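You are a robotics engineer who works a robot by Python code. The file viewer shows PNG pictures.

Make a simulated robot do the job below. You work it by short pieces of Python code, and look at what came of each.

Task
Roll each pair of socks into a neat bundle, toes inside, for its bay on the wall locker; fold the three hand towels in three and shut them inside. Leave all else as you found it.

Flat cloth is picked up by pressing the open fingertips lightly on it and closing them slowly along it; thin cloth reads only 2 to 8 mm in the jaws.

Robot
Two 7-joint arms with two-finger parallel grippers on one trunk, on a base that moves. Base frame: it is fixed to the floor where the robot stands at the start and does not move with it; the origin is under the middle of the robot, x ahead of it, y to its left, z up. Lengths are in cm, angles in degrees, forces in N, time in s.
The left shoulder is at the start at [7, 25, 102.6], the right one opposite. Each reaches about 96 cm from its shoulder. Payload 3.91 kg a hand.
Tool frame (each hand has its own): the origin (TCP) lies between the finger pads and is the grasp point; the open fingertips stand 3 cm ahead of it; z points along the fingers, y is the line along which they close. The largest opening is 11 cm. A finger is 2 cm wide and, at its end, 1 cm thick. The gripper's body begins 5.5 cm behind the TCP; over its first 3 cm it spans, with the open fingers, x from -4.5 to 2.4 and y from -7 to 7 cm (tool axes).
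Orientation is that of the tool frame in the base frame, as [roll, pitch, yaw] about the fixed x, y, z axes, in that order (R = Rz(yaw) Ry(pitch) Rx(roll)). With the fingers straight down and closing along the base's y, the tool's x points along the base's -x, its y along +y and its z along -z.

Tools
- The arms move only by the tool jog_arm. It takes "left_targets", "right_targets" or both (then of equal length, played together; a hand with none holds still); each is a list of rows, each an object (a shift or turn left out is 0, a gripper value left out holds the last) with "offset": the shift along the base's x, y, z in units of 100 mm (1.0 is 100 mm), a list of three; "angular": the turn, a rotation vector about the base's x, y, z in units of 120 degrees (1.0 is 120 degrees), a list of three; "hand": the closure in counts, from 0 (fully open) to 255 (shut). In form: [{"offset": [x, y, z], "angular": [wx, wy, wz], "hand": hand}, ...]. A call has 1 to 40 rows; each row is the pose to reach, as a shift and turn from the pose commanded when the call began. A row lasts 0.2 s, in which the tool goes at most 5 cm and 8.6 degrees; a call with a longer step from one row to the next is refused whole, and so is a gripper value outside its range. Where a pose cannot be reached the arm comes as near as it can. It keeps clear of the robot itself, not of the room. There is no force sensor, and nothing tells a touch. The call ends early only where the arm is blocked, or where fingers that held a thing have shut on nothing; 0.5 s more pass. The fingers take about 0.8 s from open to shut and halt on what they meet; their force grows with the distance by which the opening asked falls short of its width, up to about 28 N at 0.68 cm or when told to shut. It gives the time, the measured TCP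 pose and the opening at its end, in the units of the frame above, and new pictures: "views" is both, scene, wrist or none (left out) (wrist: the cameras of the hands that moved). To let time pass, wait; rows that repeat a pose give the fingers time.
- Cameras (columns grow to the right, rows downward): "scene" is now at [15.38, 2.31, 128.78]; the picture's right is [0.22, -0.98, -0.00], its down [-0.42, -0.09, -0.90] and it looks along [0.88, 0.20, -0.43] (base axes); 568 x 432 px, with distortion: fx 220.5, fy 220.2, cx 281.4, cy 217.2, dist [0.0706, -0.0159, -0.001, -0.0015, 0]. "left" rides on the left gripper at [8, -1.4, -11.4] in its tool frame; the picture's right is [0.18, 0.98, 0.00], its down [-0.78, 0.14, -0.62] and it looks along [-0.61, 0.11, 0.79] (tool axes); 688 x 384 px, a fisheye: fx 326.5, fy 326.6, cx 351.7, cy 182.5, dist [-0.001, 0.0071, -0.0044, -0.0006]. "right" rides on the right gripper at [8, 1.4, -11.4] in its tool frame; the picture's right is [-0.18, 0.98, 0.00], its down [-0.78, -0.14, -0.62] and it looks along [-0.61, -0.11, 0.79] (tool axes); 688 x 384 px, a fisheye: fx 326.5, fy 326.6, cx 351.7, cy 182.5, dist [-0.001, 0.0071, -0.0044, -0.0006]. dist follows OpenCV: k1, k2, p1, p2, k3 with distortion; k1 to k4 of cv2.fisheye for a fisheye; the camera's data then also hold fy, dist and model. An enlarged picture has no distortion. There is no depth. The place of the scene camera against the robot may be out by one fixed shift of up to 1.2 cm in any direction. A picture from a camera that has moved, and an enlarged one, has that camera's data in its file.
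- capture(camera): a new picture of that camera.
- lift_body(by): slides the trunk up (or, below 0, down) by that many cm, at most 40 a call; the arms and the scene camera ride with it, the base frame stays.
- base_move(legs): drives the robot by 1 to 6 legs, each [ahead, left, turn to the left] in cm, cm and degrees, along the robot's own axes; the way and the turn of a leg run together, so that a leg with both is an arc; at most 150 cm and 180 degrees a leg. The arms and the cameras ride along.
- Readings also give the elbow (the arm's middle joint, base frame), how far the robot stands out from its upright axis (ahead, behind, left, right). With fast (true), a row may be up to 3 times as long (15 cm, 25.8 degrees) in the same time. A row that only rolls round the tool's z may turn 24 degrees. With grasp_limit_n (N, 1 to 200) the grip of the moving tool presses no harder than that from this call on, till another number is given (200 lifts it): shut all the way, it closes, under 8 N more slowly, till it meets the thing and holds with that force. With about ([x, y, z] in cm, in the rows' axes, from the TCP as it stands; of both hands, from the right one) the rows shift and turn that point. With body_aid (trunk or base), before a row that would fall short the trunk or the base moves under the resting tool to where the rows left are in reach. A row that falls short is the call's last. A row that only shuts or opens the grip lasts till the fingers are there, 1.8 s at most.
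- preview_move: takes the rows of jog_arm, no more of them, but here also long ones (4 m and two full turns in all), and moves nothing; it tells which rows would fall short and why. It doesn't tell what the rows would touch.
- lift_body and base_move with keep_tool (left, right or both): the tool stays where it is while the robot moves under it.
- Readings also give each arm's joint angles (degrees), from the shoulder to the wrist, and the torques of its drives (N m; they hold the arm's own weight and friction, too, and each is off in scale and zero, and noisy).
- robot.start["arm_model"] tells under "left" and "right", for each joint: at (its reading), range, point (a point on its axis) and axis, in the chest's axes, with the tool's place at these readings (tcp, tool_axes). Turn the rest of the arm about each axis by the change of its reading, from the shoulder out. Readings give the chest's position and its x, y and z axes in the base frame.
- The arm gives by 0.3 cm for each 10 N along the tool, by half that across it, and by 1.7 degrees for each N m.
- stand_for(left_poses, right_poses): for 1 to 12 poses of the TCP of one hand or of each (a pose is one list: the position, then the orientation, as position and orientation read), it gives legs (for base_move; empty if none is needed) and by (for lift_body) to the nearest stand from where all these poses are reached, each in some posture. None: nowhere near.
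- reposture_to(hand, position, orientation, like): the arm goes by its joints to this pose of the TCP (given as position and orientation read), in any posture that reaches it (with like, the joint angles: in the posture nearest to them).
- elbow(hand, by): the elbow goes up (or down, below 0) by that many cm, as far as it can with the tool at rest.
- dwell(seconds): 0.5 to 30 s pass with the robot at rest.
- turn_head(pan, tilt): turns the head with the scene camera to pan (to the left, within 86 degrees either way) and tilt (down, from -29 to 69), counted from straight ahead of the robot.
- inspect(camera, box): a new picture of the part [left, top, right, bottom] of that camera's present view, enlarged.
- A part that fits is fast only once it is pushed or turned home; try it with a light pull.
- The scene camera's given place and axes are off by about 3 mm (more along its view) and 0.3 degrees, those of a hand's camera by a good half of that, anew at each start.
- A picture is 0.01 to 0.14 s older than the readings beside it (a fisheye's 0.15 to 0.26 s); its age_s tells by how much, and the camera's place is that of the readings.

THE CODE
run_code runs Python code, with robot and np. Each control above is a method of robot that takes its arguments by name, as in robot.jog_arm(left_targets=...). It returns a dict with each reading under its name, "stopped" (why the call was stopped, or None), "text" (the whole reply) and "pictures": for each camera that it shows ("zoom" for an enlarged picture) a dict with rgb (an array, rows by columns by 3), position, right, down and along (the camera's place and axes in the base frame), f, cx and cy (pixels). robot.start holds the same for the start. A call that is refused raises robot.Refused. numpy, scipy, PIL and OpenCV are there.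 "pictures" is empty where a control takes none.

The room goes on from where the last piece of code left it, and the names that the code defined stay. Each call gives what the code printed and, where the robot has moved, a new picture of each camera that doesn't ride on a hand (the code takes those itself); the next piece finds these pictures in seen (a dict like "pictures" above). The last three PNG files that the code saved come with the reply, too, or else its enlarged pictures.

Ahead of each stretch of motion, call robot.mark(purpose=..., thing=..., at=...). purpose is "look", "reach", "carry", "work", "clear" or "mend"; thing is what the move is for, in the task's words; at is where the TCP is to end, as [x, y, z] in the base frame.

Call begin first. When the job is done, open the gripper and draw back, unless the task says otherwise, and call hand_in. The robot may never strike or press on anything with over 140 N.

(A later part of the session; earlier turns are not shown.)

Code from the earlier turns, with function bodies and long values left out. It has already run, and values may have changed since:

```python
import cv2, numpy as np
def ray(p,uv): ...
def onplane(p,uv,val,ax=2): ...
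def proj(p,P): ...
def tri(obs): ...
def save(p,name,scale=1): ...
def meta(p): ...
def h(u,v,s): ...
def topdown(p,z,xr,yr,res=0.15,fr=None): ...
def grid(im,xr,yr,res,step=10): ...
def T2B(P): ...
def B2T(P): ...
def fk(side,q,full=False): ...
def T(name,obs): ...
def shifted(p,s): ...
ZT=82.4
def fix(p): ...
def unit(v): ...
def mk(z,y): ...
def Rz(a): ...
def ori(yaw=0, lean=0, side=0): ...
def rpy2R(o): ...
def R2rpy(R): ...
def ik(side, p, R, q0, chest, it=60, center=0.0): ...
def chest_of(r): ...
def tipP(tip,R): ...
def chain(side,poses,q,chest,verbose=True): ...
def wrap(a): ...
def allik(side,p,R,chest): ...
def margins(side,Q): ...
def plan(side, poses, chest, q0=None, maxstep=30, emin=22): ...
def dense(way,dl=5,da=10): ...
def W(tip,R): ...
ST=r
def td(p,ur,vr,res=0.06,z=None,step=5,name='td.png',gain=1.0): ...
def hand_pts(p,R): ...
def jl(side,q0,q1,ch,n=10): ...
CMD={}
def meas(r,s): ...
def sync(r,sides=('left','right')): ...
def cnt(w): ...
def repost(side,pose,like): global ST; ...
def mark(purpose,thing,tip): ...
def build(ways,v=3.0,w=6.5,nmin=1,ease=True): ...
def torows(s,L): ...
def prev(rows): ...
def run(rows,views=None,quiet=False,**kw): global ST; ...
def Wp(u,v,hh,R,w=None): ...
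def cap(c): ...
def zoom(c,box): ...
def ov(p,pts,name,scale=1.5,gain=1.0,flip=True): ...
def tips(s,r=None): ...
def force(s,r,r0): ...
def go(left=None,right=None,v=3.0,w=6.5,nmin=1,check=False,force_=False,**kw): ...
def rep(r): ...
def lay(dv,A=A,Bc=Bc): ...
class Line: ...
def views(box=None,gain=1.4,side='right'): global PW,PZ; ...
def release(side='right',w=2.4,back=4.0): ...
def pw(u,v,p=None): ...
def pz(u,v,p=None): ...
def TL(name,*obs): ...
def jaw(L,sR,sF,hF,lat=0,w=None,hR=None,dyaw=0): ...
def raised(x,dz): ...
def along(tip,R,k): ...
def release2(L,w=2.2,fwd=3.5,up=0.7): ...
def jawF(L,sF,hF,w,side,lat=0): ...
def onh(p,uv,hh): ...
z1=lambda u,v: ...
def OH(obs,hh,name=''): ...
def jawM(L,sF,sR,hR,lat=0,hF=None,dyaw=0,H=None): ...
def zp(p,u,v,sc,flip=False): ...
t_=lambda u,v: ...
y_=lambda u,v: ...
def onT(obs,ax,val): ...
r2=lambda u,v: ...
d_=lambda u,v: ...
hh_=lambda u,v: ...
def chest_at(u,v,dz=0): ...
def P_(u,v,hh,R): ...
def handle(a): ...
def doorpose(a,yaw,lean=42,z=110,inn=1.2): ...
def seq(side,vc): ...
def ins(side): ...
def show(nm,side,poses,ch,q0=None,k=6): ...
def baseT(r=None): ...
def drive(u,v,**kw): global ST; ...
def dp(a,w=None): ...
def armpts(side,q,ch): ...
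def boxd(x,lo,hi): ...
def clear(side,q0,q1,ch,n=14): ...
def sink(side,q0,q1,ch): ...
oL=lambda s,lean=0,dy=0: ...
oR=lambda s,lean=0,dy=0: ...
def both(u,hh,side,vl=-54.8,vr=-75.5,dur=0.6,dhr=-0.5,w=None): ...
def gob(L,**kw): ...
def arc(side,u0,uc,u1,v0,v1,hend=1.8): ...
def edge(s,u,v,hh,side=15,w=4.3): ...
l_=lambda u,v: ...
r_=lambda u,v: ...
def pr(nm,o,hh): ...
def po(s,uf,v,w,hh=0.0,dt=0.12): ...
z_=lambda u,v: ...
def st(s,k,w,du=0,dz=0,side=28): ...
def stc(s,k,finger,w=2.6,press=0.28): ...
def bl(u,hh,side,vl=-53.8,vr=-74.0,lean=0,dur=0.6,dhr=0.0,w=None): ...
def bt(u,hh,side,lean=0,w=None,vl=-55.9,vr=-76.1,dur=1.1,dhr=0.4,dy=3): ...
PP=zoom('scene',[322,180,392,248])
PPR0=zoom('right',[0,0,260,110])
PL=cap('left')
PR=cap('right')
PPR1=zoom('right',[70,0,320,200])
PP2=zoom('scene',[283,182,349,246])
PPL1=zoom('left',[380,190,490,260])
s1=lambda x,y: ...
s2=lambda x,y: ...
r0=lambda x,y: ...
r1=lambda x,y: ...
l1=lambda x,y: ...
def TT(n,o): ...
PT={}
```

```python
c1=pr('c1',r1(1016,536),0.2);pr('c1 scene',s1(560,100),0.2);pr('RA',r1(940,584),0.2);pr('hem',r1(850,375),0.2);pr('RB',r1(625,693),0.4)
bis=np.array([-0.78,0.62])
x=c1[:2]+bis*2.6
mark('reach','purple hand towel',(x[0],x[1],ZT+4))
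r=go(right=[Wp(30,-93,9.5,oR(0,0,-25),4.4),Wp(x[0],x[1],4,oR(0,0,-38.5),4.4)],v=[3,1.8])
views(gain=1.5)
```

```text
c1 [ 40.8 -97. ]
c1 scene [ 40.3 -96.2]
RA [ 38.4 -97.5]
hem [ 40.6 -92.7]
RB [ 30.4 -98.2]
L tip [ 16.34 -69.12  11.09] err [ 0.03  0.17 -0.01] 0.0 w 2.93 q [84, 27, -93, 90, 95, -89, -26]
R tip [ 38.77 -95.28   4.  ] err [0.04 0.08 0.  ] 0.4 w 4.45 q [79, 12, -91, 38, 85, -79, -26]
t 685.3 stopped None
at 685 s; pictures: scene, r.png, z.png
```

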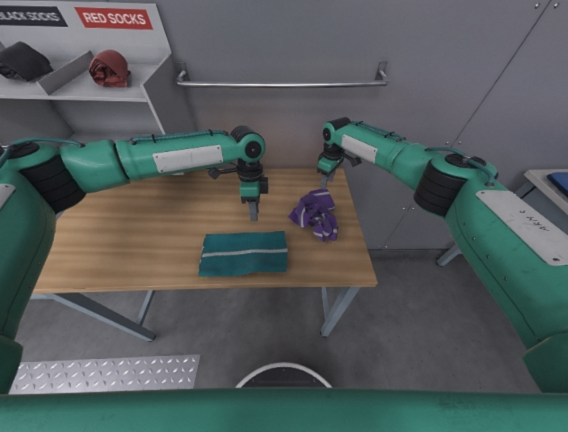

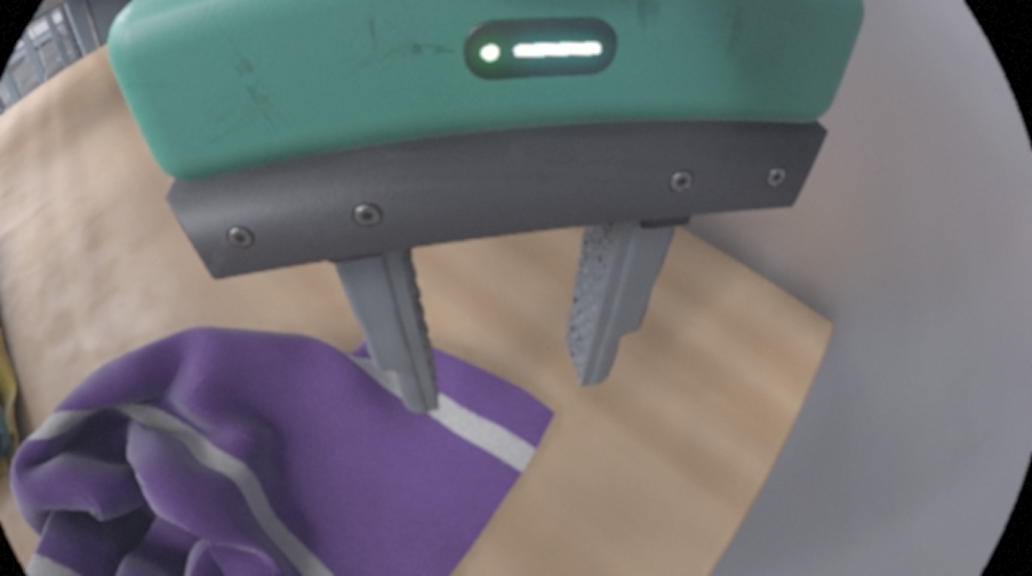

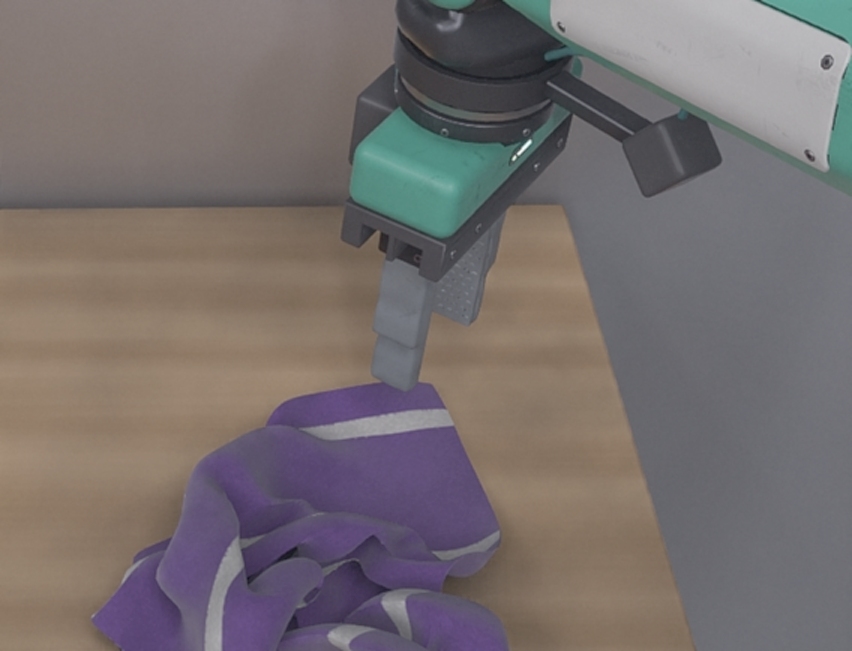

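```python
c1=pr('c1',pw(555,412),0.15);e1=pr('edge',pw(453,574),0.15);h1=pr('hem',pw(440,347),0.3)
d1=(e1-c1)[:2];d1/=np.linalg.norm(d1);d2=(h1-c1)[:2];d2/=np.linalg.norm(d2);bis=(d1+d2)/np.linalg.norm(d1+d2);print(d1,d2,bis)
Rp=oR(0,0,-38.5);b_=Rp[:2,1]
w0=3.8;x=c1[:2]+bis*(0.9+w0/2)
mark('reach','purple hand towel',(x[0],x[1],ZT))
r0_=ST
r=go(right=[Wp(x[0],x[1],1.0,Rp,w0),Wp(x[0],x[1],-0.3,Rp,w0)],v=[1.2,0.45],quiet=True)
print(force('right',r,r0_));rep(r)
mark('work','purple hand towel',(x[0],x[1],ZT+3))
x2=x+b_*1.0
r=go(right=[Wp(x2[0],x2[1],-0.25,Rp,0),Wp(x2[0],x2[1],-0.1,Rp,0),Wp(x2[0],x2[1],3,Rp,0)],v=1.0,nmin=[7,2,3])
views(gain=1.5)
```

```text
c1 [ 40.6 -96.8]
edge [ 33.1 -98.2]
hem [ 39.7 -91.1]
[-0.98 -0.19] [-0.17  0.99] [-0.82  0.57]
[-0.38 -0.22  4.51]
L tip [ 16.29 -69.12  11.14] err [-0.03  0.16  0.04] 0.1 w 2.93 q [84, 27, -93, 90, 95, -89, -26]
R tip [ 38.36 -95.11   0.03] err [0.03 0.1  0.33] 0.3 w 3.74 q [76, 10, -93, 34, 86, -76, -27]
t 686.7 stopped None
L tip [ 16.33 -69.12  11.11] err [0.02 0.17 0.01] 0.0 w 2.93 q [84, 27, -93, 90, 95, -89, -26]
R tip [ 37.55 -94.53   3.08] err [0.01 0.04 0.08] 0.1 w 0.0 q [78, 13, -92, 42, 86, -78, -23]
t 695.4 stopped None
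at 695 s; pictures: scene, r.png, z.png
```

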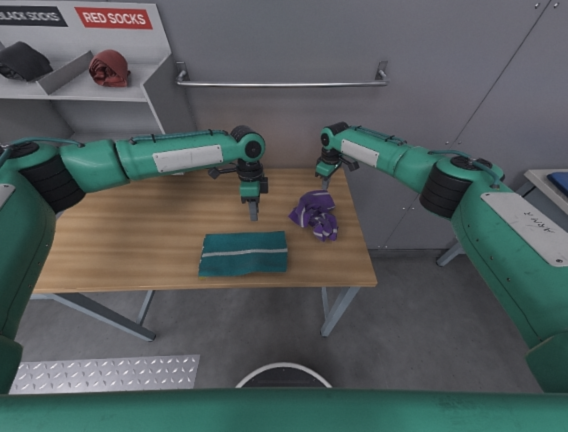

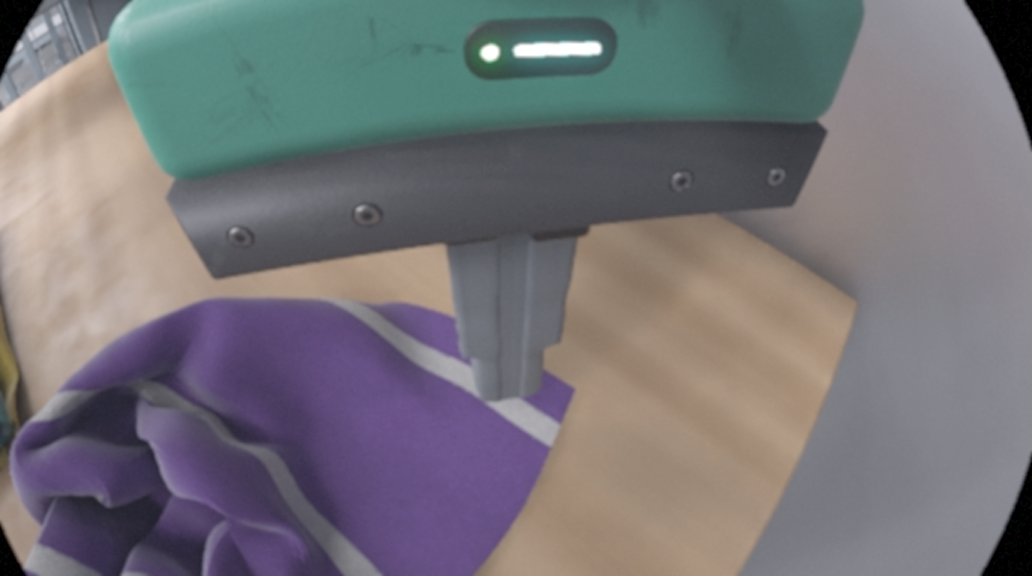

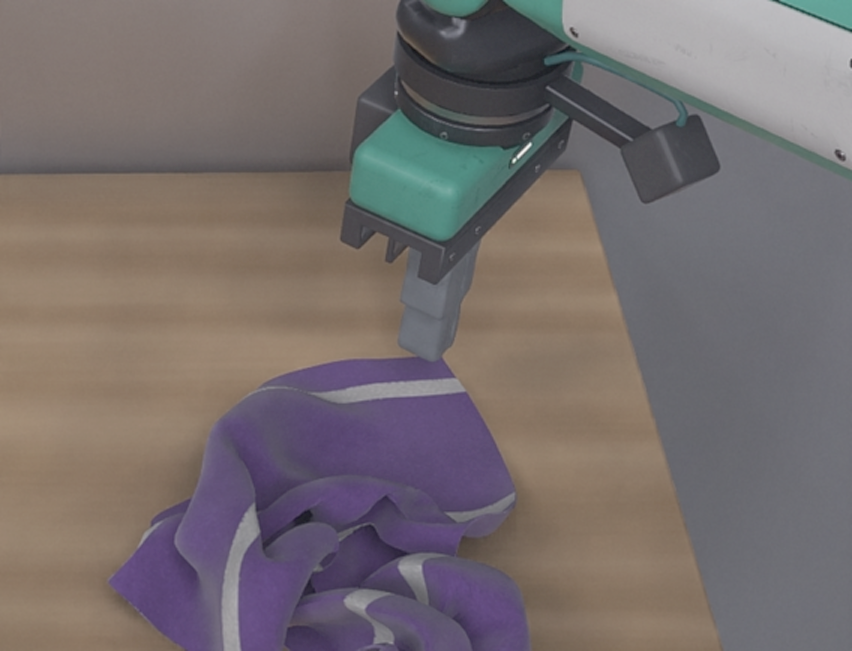

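```python
c1b=pr('c1',pw(575,389),0.15);e1=pr('edge',pw(520,520),0.15);h1=pr('hem',pw(455,318),0.3);print(c1b-c1)
p,R=meas(ST,'right');print(R.round(4),CMD['right'][1].round(4))
a=zoom('right',[270,60,440,200]);ov(a,[],'r.png',1.3,gain=1.6);
```

```text
c1 [ 40.3 -96.2]
edge [ 34.8 -98. ]
hem [ 39.6 -90.2]
[-0.32  0.58  0.  ]
[[-0.62 -0.78 -0.  ]
 [-0.78  0.62  0.  ]
 [-0.    0.   -1.  ]] [[-0.62 -0.78  0.  ]
 [-0.78  0.62  0.  ]
 [ 0.    0.   -1.  ]]
at 695 s; pictures: r.png
```

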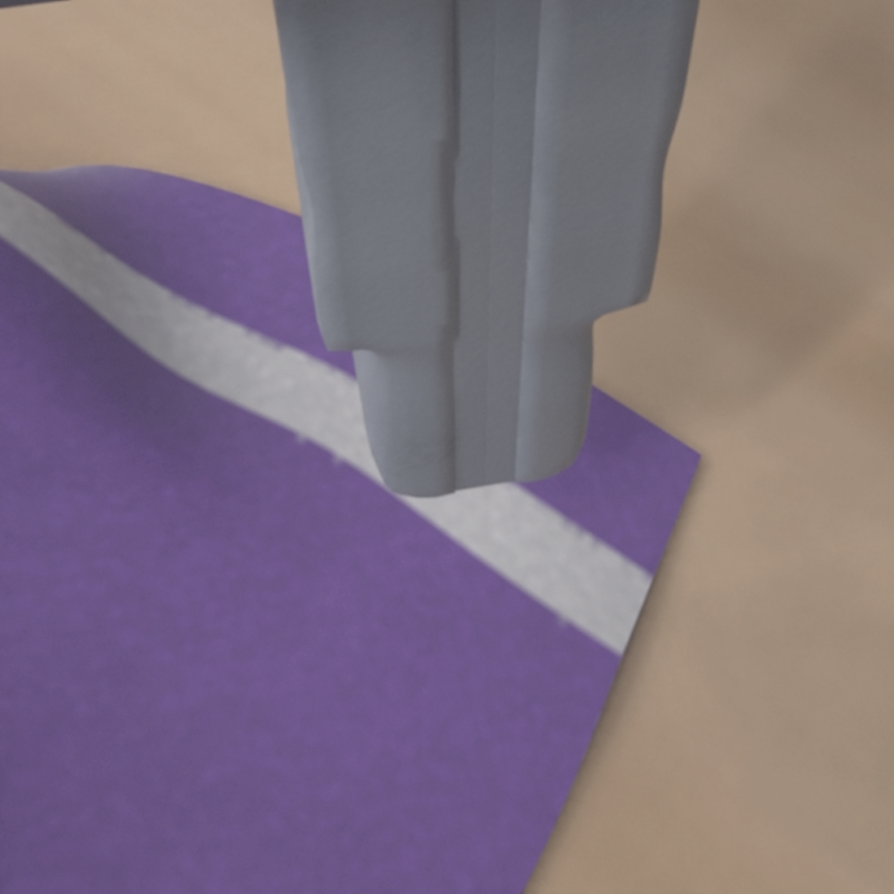

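```python
w0=5.6;c1=c1b;x=c1[:2]+np.array([-0.80,0.60])*(1.2+w0/2)
mark('mend','purple hand towel',(x[0],x[1],ZT+3))
r=go(right=[Wp(x[0],x[1],1.2,Rp,w0),Wp(x[0],x[1],-0.3,Rp,w0)],v=[0.6,0.45],nmin=[3,1],quiet=True)
x2=x+b_*2.4
r=go(right=[Wp(x2[0],x2[1],-0.25,Rp,0)],v=1.0,nmin=8)
views(gain=1.5)
```

```text
L tip [ 16.31 -69.13  11.11] err [0.   0.16 0.01] 0.0 w 2.93 q [84, 27, -93, 90, 95, -89, -26]
R tip [ 35.29 -92.25   0.01] err [0.05 0.08 0.26] 0.4 w 0.23 q [76, 14, -94, 48, 84, -75, -17]
t 699.1 stopped None
at 699 s; pictures: scene, r.png, z.png
```

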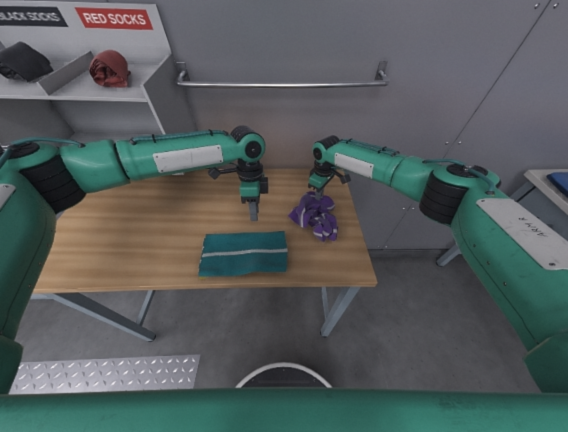

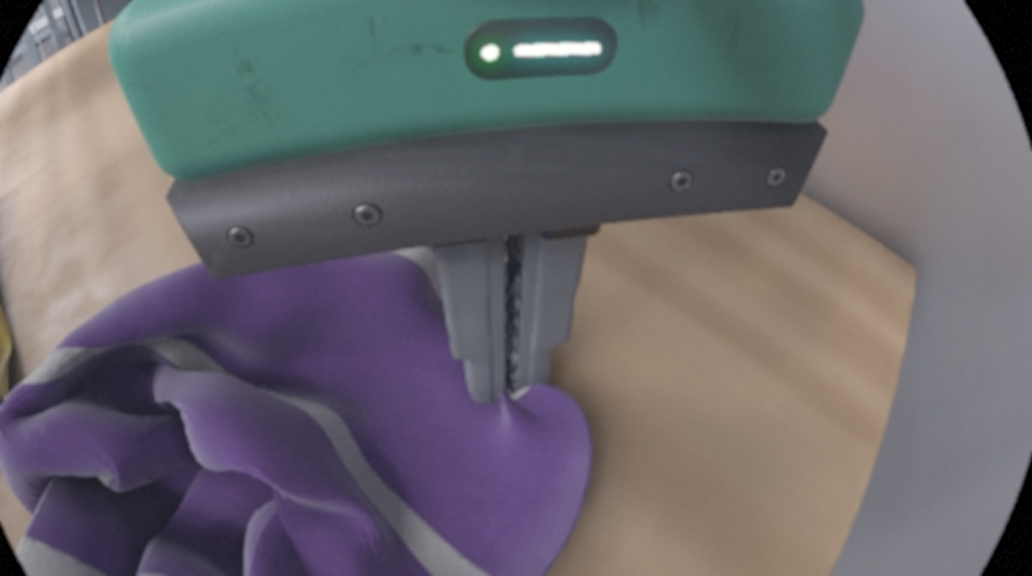

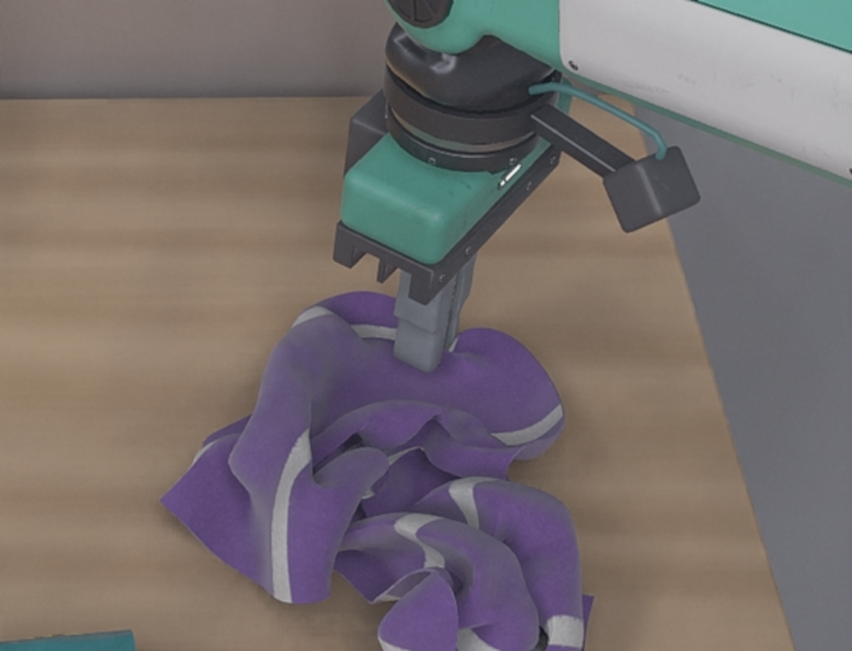

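```python
mark('carry','purple hand towel',(19,-91,ZT+44))
Lw=[Wp(16.3,-69,11.5,oL(-10),3.2),Wp(16.5,-68.5,14,oL(-6,15),4),Wp(17,-68,18,oL(-2,35),5),Wp(18,-68,21,oL(0,55),5)]
Rw=[Wp(34.5,-92,4,Rp),Wp(29,-91.5,18,oR(5,6,-26)),Wp(23,-91,33,oR(12,14,-10)),Wp(19,-91,44,oR(15,22,0))]
r=go(left=Lw,right=Rw,v=[1.0,2,2.2,2])
PL=cap('left');ov(PL,[],'l.png',gain=1.5)
PR=cap('right');ov(PR,[],'r.png',gain=1.5)
PZ=zoom('scene',[230,70,430,250]);ov(PZ,[],'z.png',1.8,gain=1.5,flip=False)
```

```text
L tip [ 17.92 -67.97  21.03] err [-0.08  0.04  0.03] 0.2 w 4.82 q [66, 50, -69, 102, 116, -56, -52]
R tip [ 18.98 -90.94  44.08] err [-0.02  0.06  0.08] 0.3 w 0.23 q [103, 42, -73, 100, 103, -87, -31]
t 705.5 stopped None
at 706 s; pictures: scene, l.png, r.png, z.png
```

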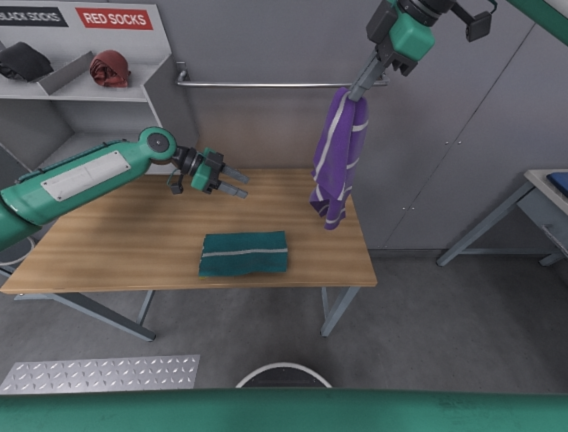

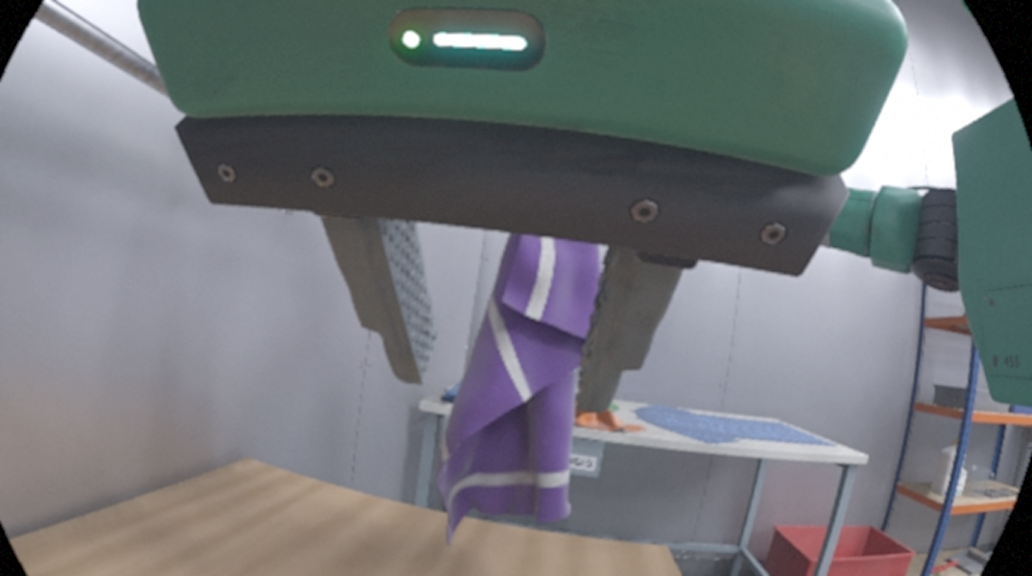

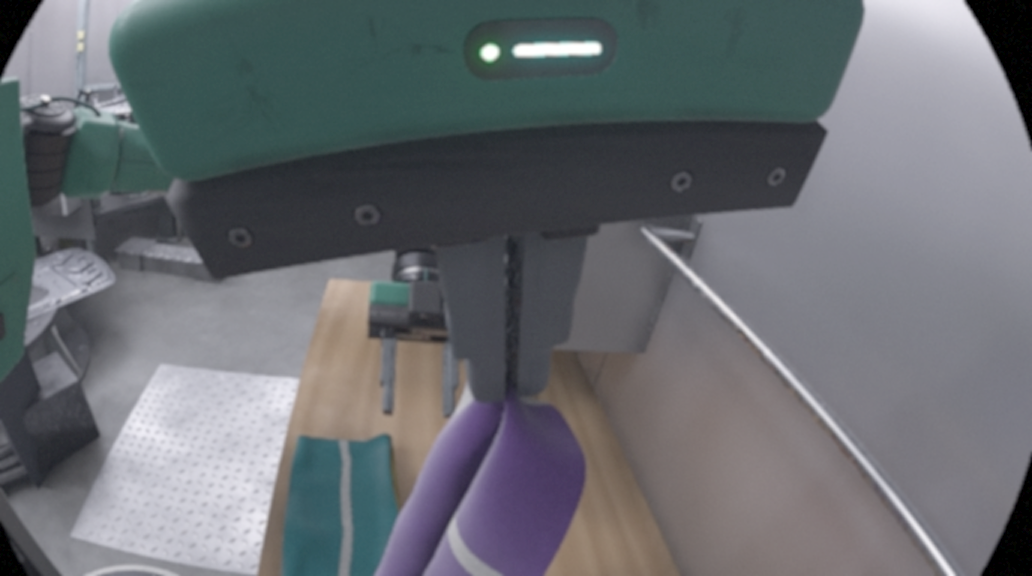

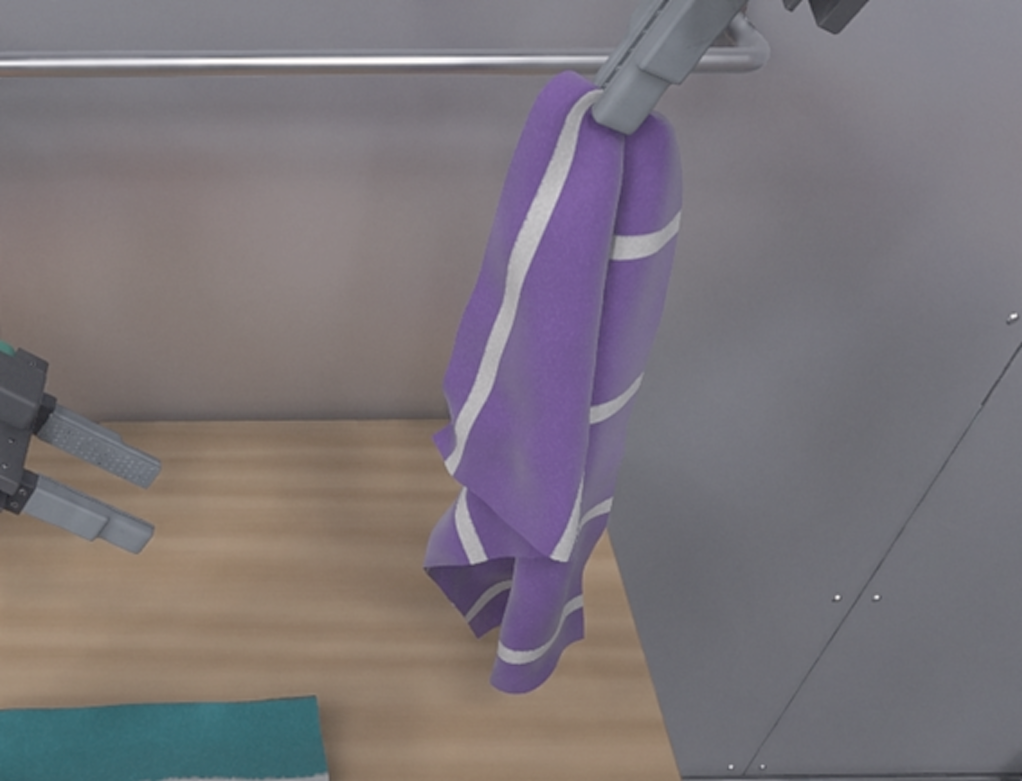

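```python
A1=zoom('scene',[295,130,365,215]);ov(A1,[],'z.png',1.8,gain=1.6,flip=False)
A2=zoom('left',[275,100,385,235]);ov(A2,[],'l.png',1.4,gain=1.3)
A3=zoom('right',[280,0,470,150]);ov(A3,[],'r.png',1.2,gain=1.6);
```

```text
at 710 s; pictures: z.png, l.png, r.png
```

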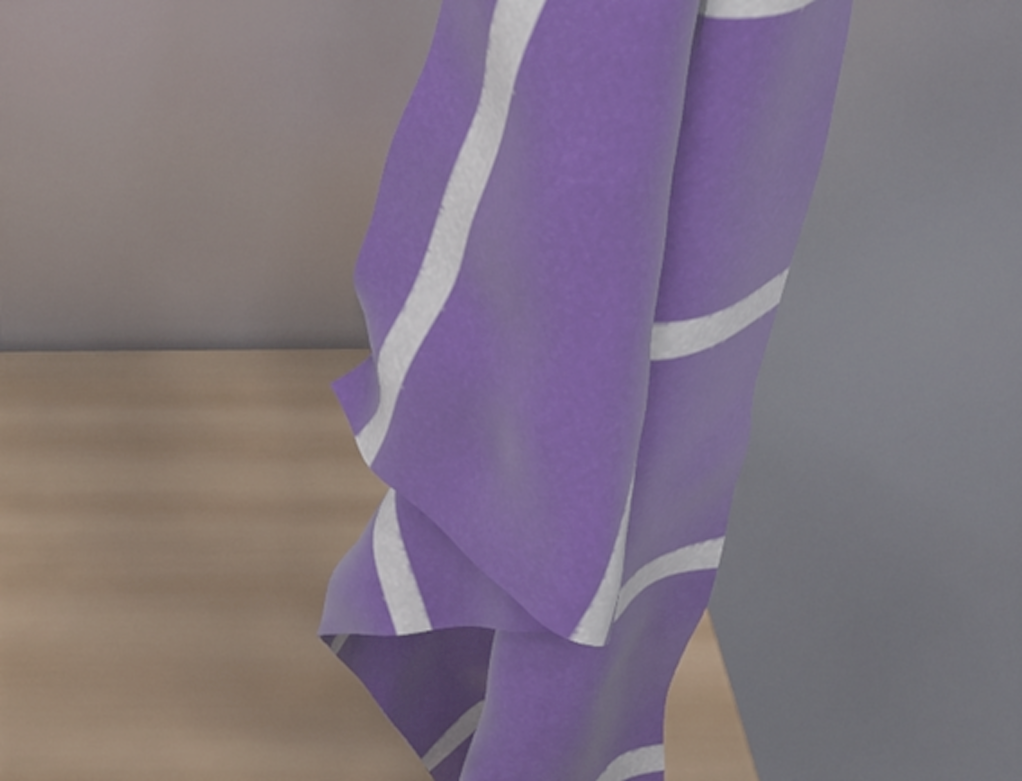

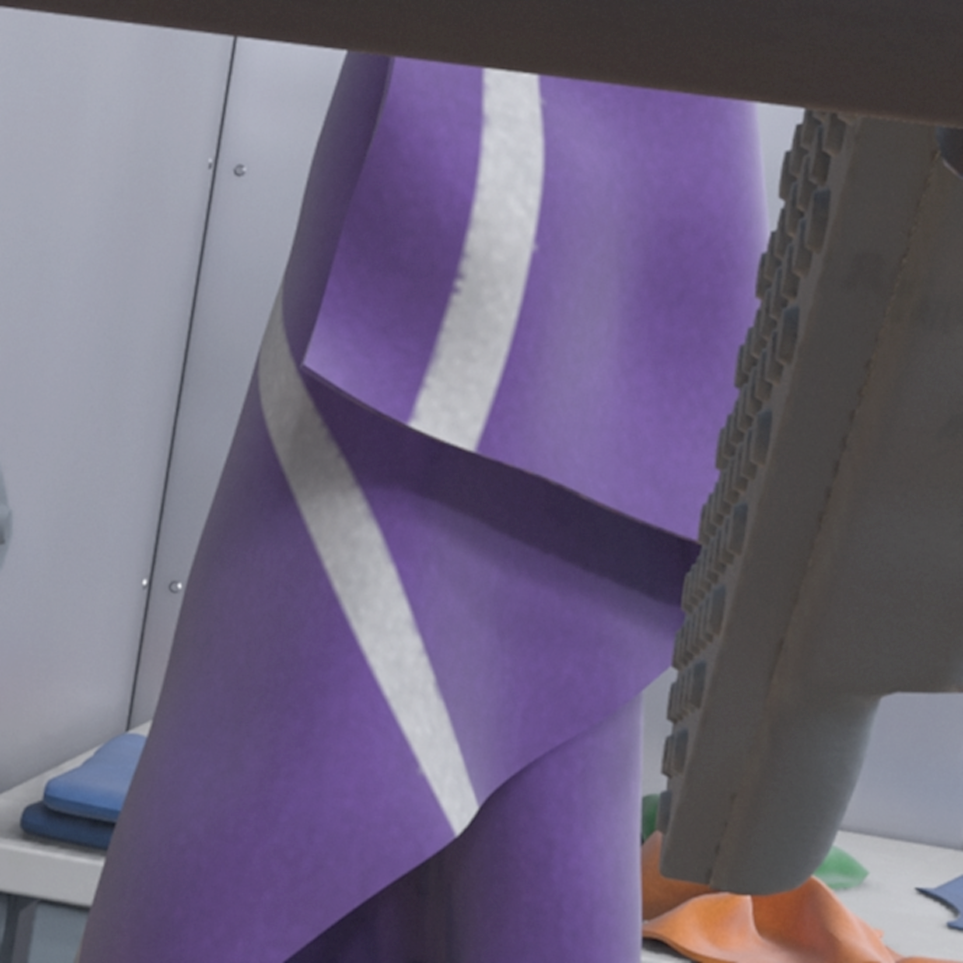

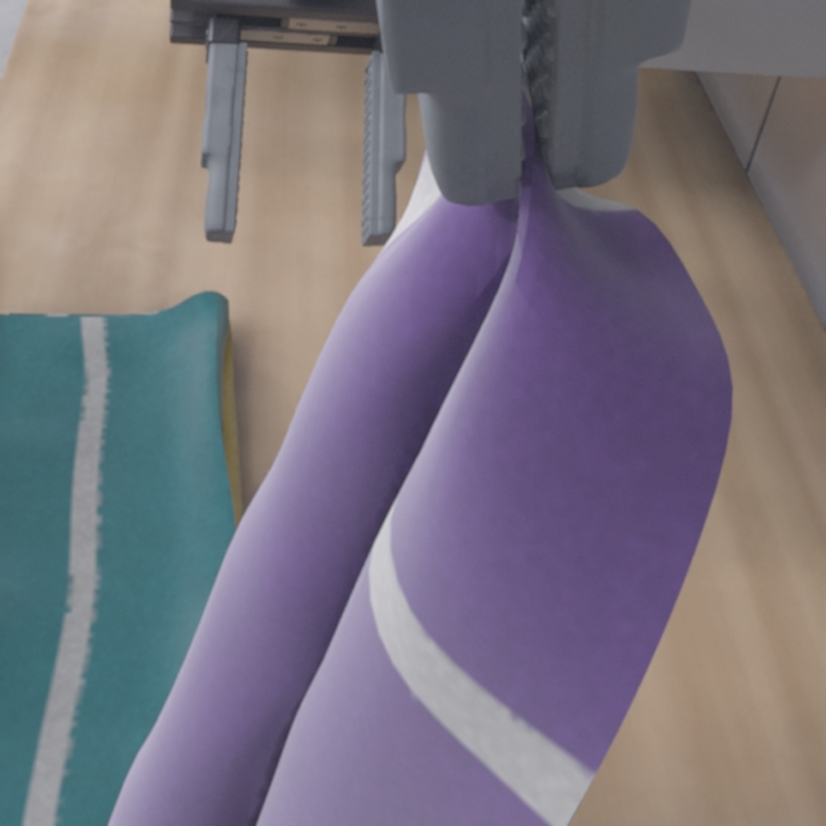

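```python
a1=lambda x,y:zp(A1,x,y,1.8);a2=lambda x,y:zp(A2,x,y,1.4,1)
c2=TT('c2',[a1(331,384),a2(303,365)]);Ae=TT('Aedge',[a1(364,451),a2(444,438)]);Ce=TT('Cedge',[a1(413,634),a2(469,820)])
Be=TT('Bedge',[a1(586,643),pw(588,340,PL)])
TT('low corner',[zp(PZ,478,638,1.8),pw(449,545,PL)]);TT('Dfold',[a1(320,635),pw(440,470,PL)])
# epipolar matches along hem and stripe A
def along(obsA,curve,f):
    best=None
    for i in range(len(curve)-1):
        for t in np.linspace(0,1,21):
            q=np.array(curve[i])*(1-t)+np.array(curve[i+1])*t;X,e=tri([obsA,f(*q)])
            if best is None or e[0]<best[0]: best=(e[0],B2T(X),q)
    print(np.round(best[1]-[0,0,ZT],1),best[0],best[2]);return best[1]
hemc=[(331,384),(372,358),(356,280),(385,170),(440,0)];Ac=[(364,451),(395,370),(440,280),(470,170),(505,80),(520,0)]
for o in [a2(325,290),a2(350,200),a2(392,58)]: along(o,hemc,a1)
for o in [a2(480,330),a2(505,200),a2(512,75)]: along(o,Ac,a1)
Cc=[(413,634),(390,560),(385,520),(390,490)]
for o in [a2(410,700),a2(350,560),a2(300,440)]: along(o,Cc,a1)
```

```text
c2 [ 20.6 -84.9  24.4] [0.26, 0.26]
Aedge [ 18.4 -85.7  23.7] [0.29, 0.29]
Cedge [ 17.2 -87.7  17.7] [0.14, 0.14]
Bedge [ 13.2 -91.6  22.1] [0.4, 0.4]
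low corner [ 22.4 -90.9   3. ] [0.18, 0.18]
Dfold [ 23.2 -86.   11.4] [0.21, 0.21]
[ 20.3 -85.3  25.4] 0.0 [349.45 372.3 ]
[ 20.2 -85.6  26.9] 0.01 [367.2 334.6]
[ 19.8 -85.   29. ] 0.02 [356. 280.]
[ 17.9 -85.7  25.2] 0.03 [370.2 434.8]
[ 17.9 -86.1  27.3] 0.02 [393.45 374.05]
[ 18.1 -86.7  29.3] 0.02 [426.5 307. ]
[ 18.2 -87.1  19.4] 0.0 [394.6 574.8]
[ 19.5 -86.8  21.4] 0.01 [388.75 497.5 ]
[ 19.9 -86.7  22.5] 0.9 [390. 490.]
at 710 s; pictures: none, as the robot has not moved
```

```python
mark('reach','purple hand towel',(16,-81.5,ZT+28))
R0_=CMD['right'][1]
Rw=[Wp(19,-91,44,Rz(28)@R0_),Wp(19,-91,44,Rz(55)@R0_)]
Lw=[Wp(17.5,-75,26,oL(0,68,-7),3.4),Wp(16,-81.5,28,oL(0,77,-13),2.8)]
r=go(left=Lw,right=Rw,v=2,w=5)
robot.dwell(seconds=1.0)
PL=cap('left');ov(PL,[],'l.png',gain=1.5)
A1=zoom('scene',[285,120,365,215]);ov(A1,[],'z.png',1.8,gain=1.6,flip=False)
A2=zoom('left',[265,80,425,235]);ov(A2,[],'l2.png',1.4,gain=1.3);
```

```text
L tip [ 15.99 -81.48  28.05] err [-0.02  0.02  0.05] 0.2 w 2.77 q [61, 33, -61, 95, 130, -56, -64]
R tip [ 18.98 -90.98  44.03] err [-0.03  0.02  0.03] 0.2 w 0.23 q [98, 34, -67, 82, 117, -103, -90]
t 712.9 stopped None
at 714 s; pictures: scene, l.png, z.png, l2.png
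```

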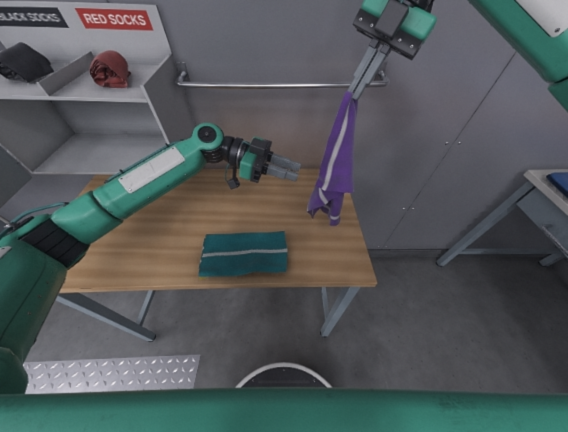

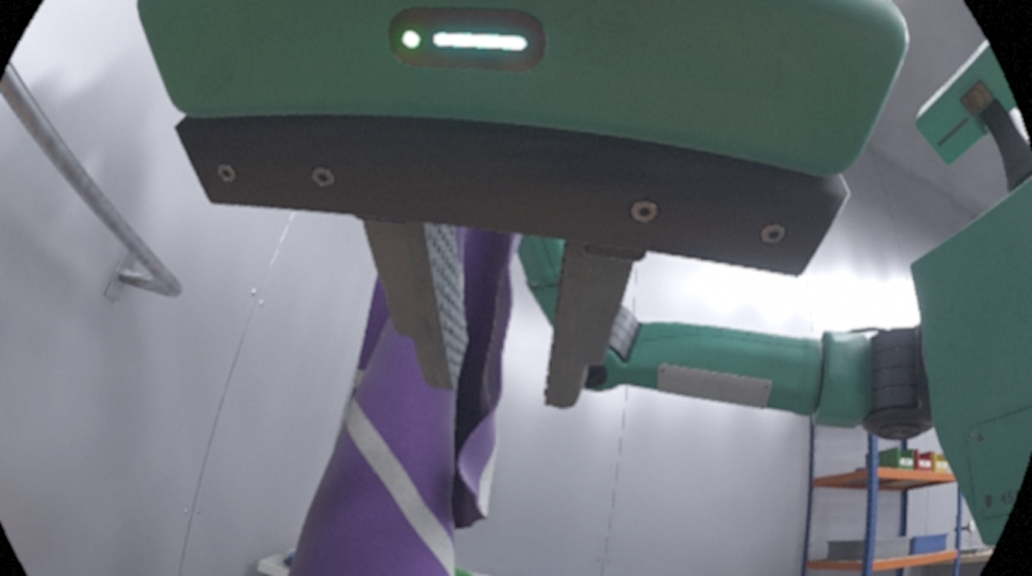

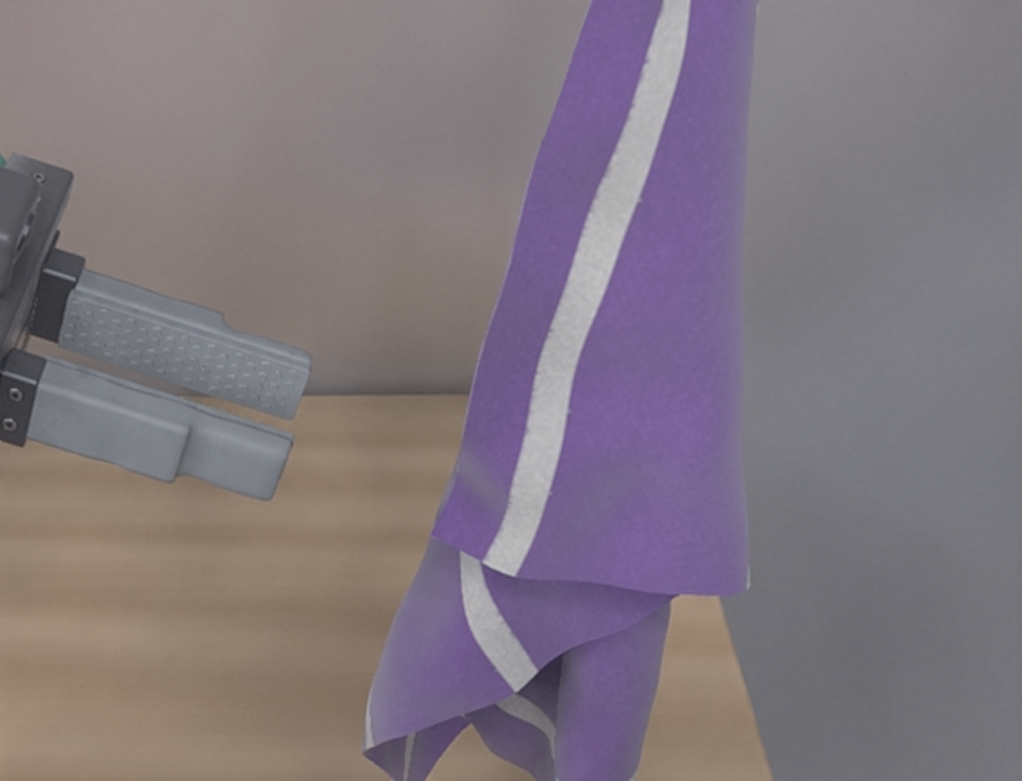

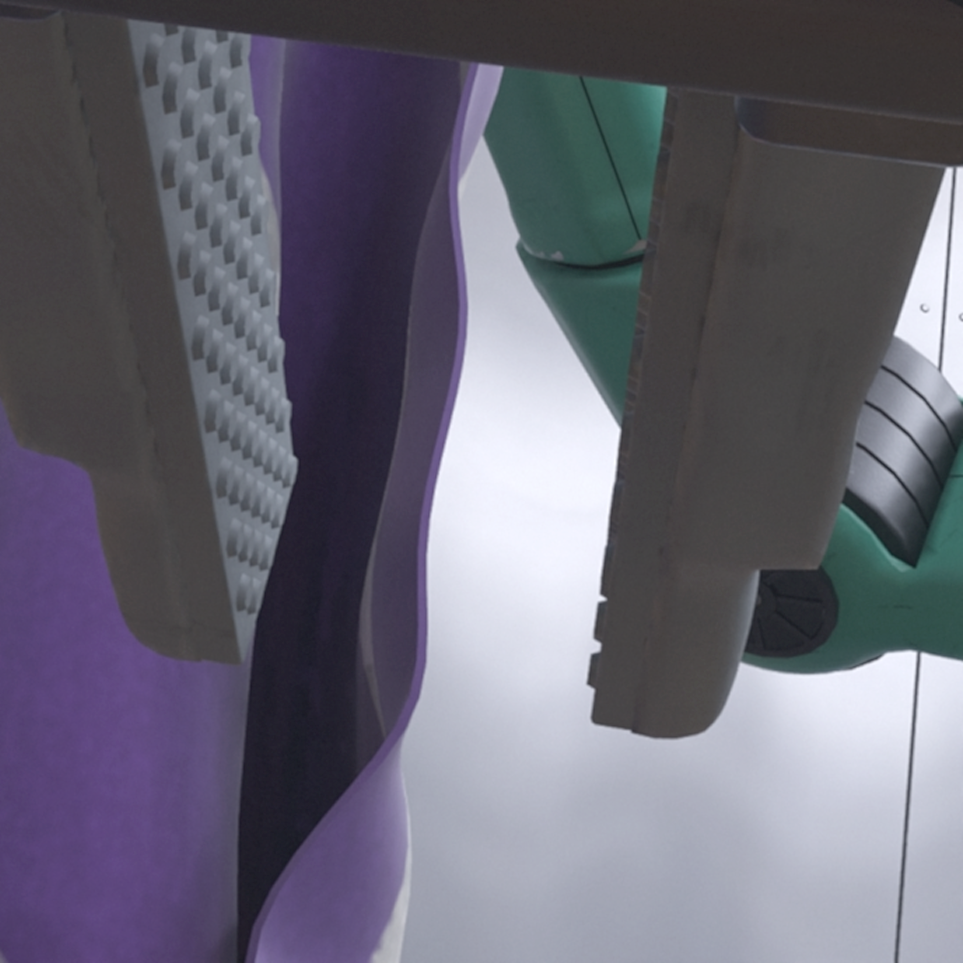

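```python
pL,RL=meas(ST,'left');tipL=pL+3*RL[:,2]
def loc(X): return np.round(RL.T@(X-tipL),2)
c2=TT('c2',[a1(432,536),pw(456,463,PL)]);print(loc(c2))
Ae=TT('Ae',[a1(500,568),pw(483,495,PL)]);print(loc(Ae))
hemA2=[(248,960),(270,895),(300,850),(395,740),(422,660),(425,550),(462,330),(455,180),(475,65)]
for o in [a1(445,500),a1(458,460),a1(468,410),a1(482,345),a1(505,280)]: print('hem',loc(along(o,hemA2,a2)))
AA=[(400,940),(408,830),(380,720),(365,600),(395,420),(415,260)]
for o in [a1(520,530),a1(540,470),a1(548,400)]: print('A',loc(along(o,AA,a2)))
Cs=[(470,552),(470,590),(485,630),(525,680)]
for o in [pw(452,565,PL),pw(425,520,PL),pw(400,482,PL)]: print('C',loc(along(o,Cs,a1)))
```

```text
c2 [ 16.2 -85.8  24.7] [0.53, 0.53]
[2.31 1.18 4.76]
Ae [ 14.9 -87.8  24. ] [0.11, 0.11]
[2.48 0.35 7.15]
[ 16.6 -86.1  25.2] 0.02 [248. 960.]
hem [1.8  1.63 4.94]
[ 15.6 -86.1  27.5] 0.0 [380.75 756.5 ]
hem [-0.54  0.69  4.61]
[ 15.5 -86.2  29.5] 0.0 [423.95 588.5 ]
hem [-2.47  0.56  4.21]
[ 15.6 -86.3  31.7] 0.01 [447.2 418. ]
hem [-4.6   0.68  3.82]
[ 15.7 -86.6  33.7] 0.01 [459.55 277.5 ]
hem [-6.65  0.88  3.67]
[ 14.7 -88.1  25.8] 0.14 [400. 940.]
A [0.66 0.21 7.08]
[ 15.1 -88.5  27.6] 0.01 [398.2 791.5]
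A [-1.17  0.66  6.93]
[ 15.8 -88.5  29.6] 0.0 [368. 624.]
A [-3.04  1.4   6.34]
[ 15.8 -87.8  20.7] 0.01 [482. 622.]
C [5.76 1.16 7.71]
[ 17.3 -87.4  22.5] 0.06 [470. 552.]
C [4.22 2.54 6.57]
[ 18.  -87.3  23.1] 1.05 [470. 552.]
C [3.6  3.22 6.24]
at 714 s; pictures: none, as the robot has not moved
```

```python
for sg in(-1,1):
    print((proj(A1,T2B(tipL+sg*1.9*RL[:,1]))[0]+.5)*1.8-.5)
Rc=CMD['left'][1];t0=CMD['left'][0]+3*Rc[:,2]
def LW(x,y,z,w): return (tipP(t0+Rc@np.array([x,y,z]),Rc),Rc,w)
mark('reach','purple hand towel',t0+Rc@np.array([-0.1,0.3,7.1]))
r=go(left=[LW(-0.1,0.35,3.5,2.8),LW(-0.1,0.3,7.1,2.8)],v=[1.2,0.8])
PL=cap('left');ov(PL,[],'l.png',gain=1.5)
A1=zoom('scene',[285,120,365,215]);ov(A1,[],'z.png',1.8,gain=1.6,flip=False);
```

```text
[290.42 481.4 ]
[311.38 399.97]
L tip [ 14.74 -88.26  26.54] err [-0.    0.07  0.03] 0.2 w 2.77 q [62, 26, -66, 94, 127, -49, -62]
R tip [ 19.02 -91.    44.03] err [0.01 0.   0.03] 0.2 w 0.23 q [98, 34, -67, 82, 117, -103, -90]
t 716.8 stopped None
at 717 s; pictures: scene, l.png, z.png
```

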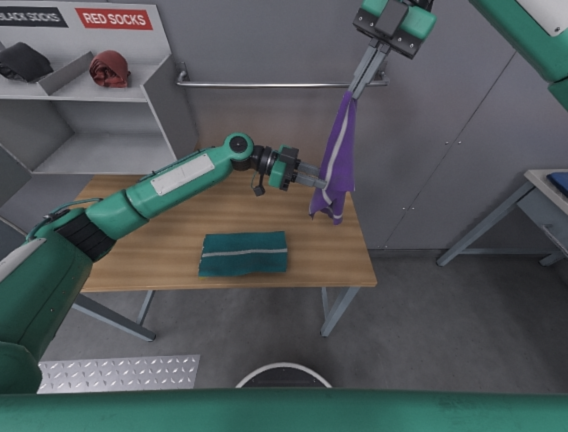

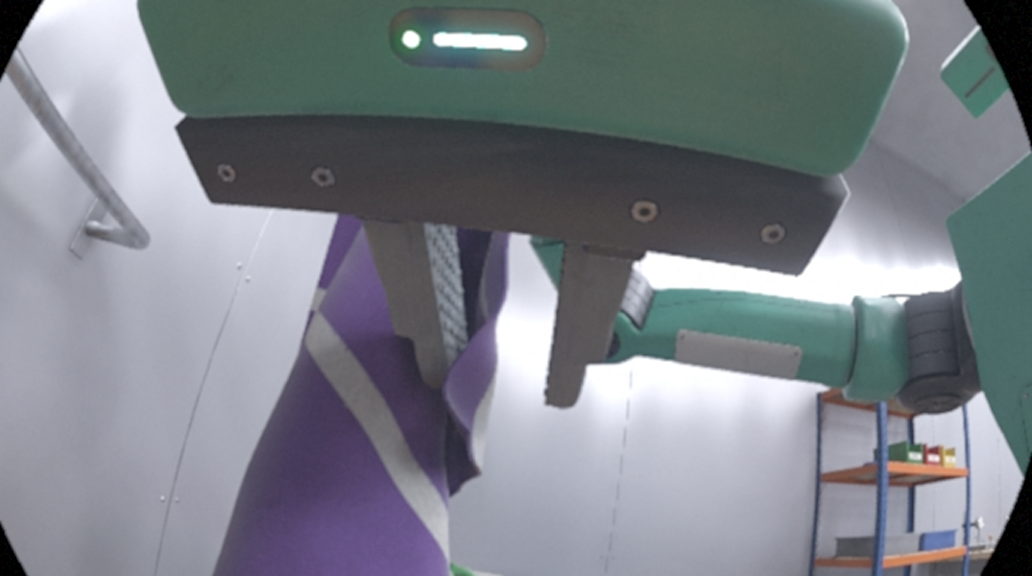

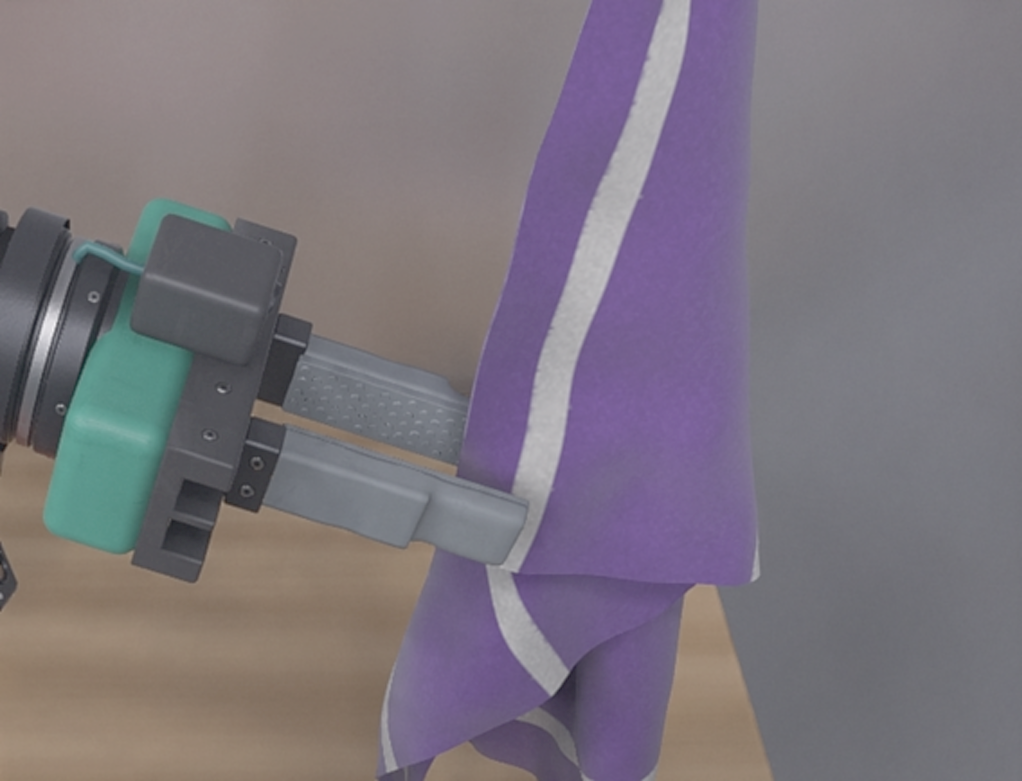

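```python
mark('work','purple hand towel',(14,-68,ZT+42.5))
r=go(left=[LW(-0.2,0.6,7.2,0)],nmin=1,quiet=True);print(r['left_width'])
if 0.03<r['left_width']<0.5:
    Lw=[Wp(15,-80.5,28.6,oL(5,58,-10)),Wp(14.7,-73,34.5,oL(12,32,-5)),Wp(14,-68.3,42.5,oL(20,8,0))]
    Rw=[Wp(18,-90,43.5,Rz(32)@R0_),Wp(16,-88.7,42.7,Rz(10)@R0_),Wp(14.3,-87.3,42,oR(20,22,-10))]
    r=go(left=Lw,right=Rw,v=2,w=5.5)
PL=cap('left');ov(PL,[],'l.png',gain=1.5)
PR=cap('right');ov(PR,[],'r.png',gain=1.5)
PZ=zoom('scene',[200,70,380,260]);ov(PZ,[],'z.png',1.8,gain=1.5,flip=False);
```

```text
0.2
L tip [ 13.96 -68.25  42.6 ] err [-0.04  0.05  0.1 ] 0.1 w 0.2 q [112, 37, -82, 111, 97, -90, -15]
R tip [ 14.3  -87.28  42.07] err [-0.01  0.01  0.06] 0.4 w 0.23 q [106, 42, -76, 114, 94, -82, -9]
t 721.8 stopped None
at 723 s; pictures: scene, l.png, r.png, z.png
```

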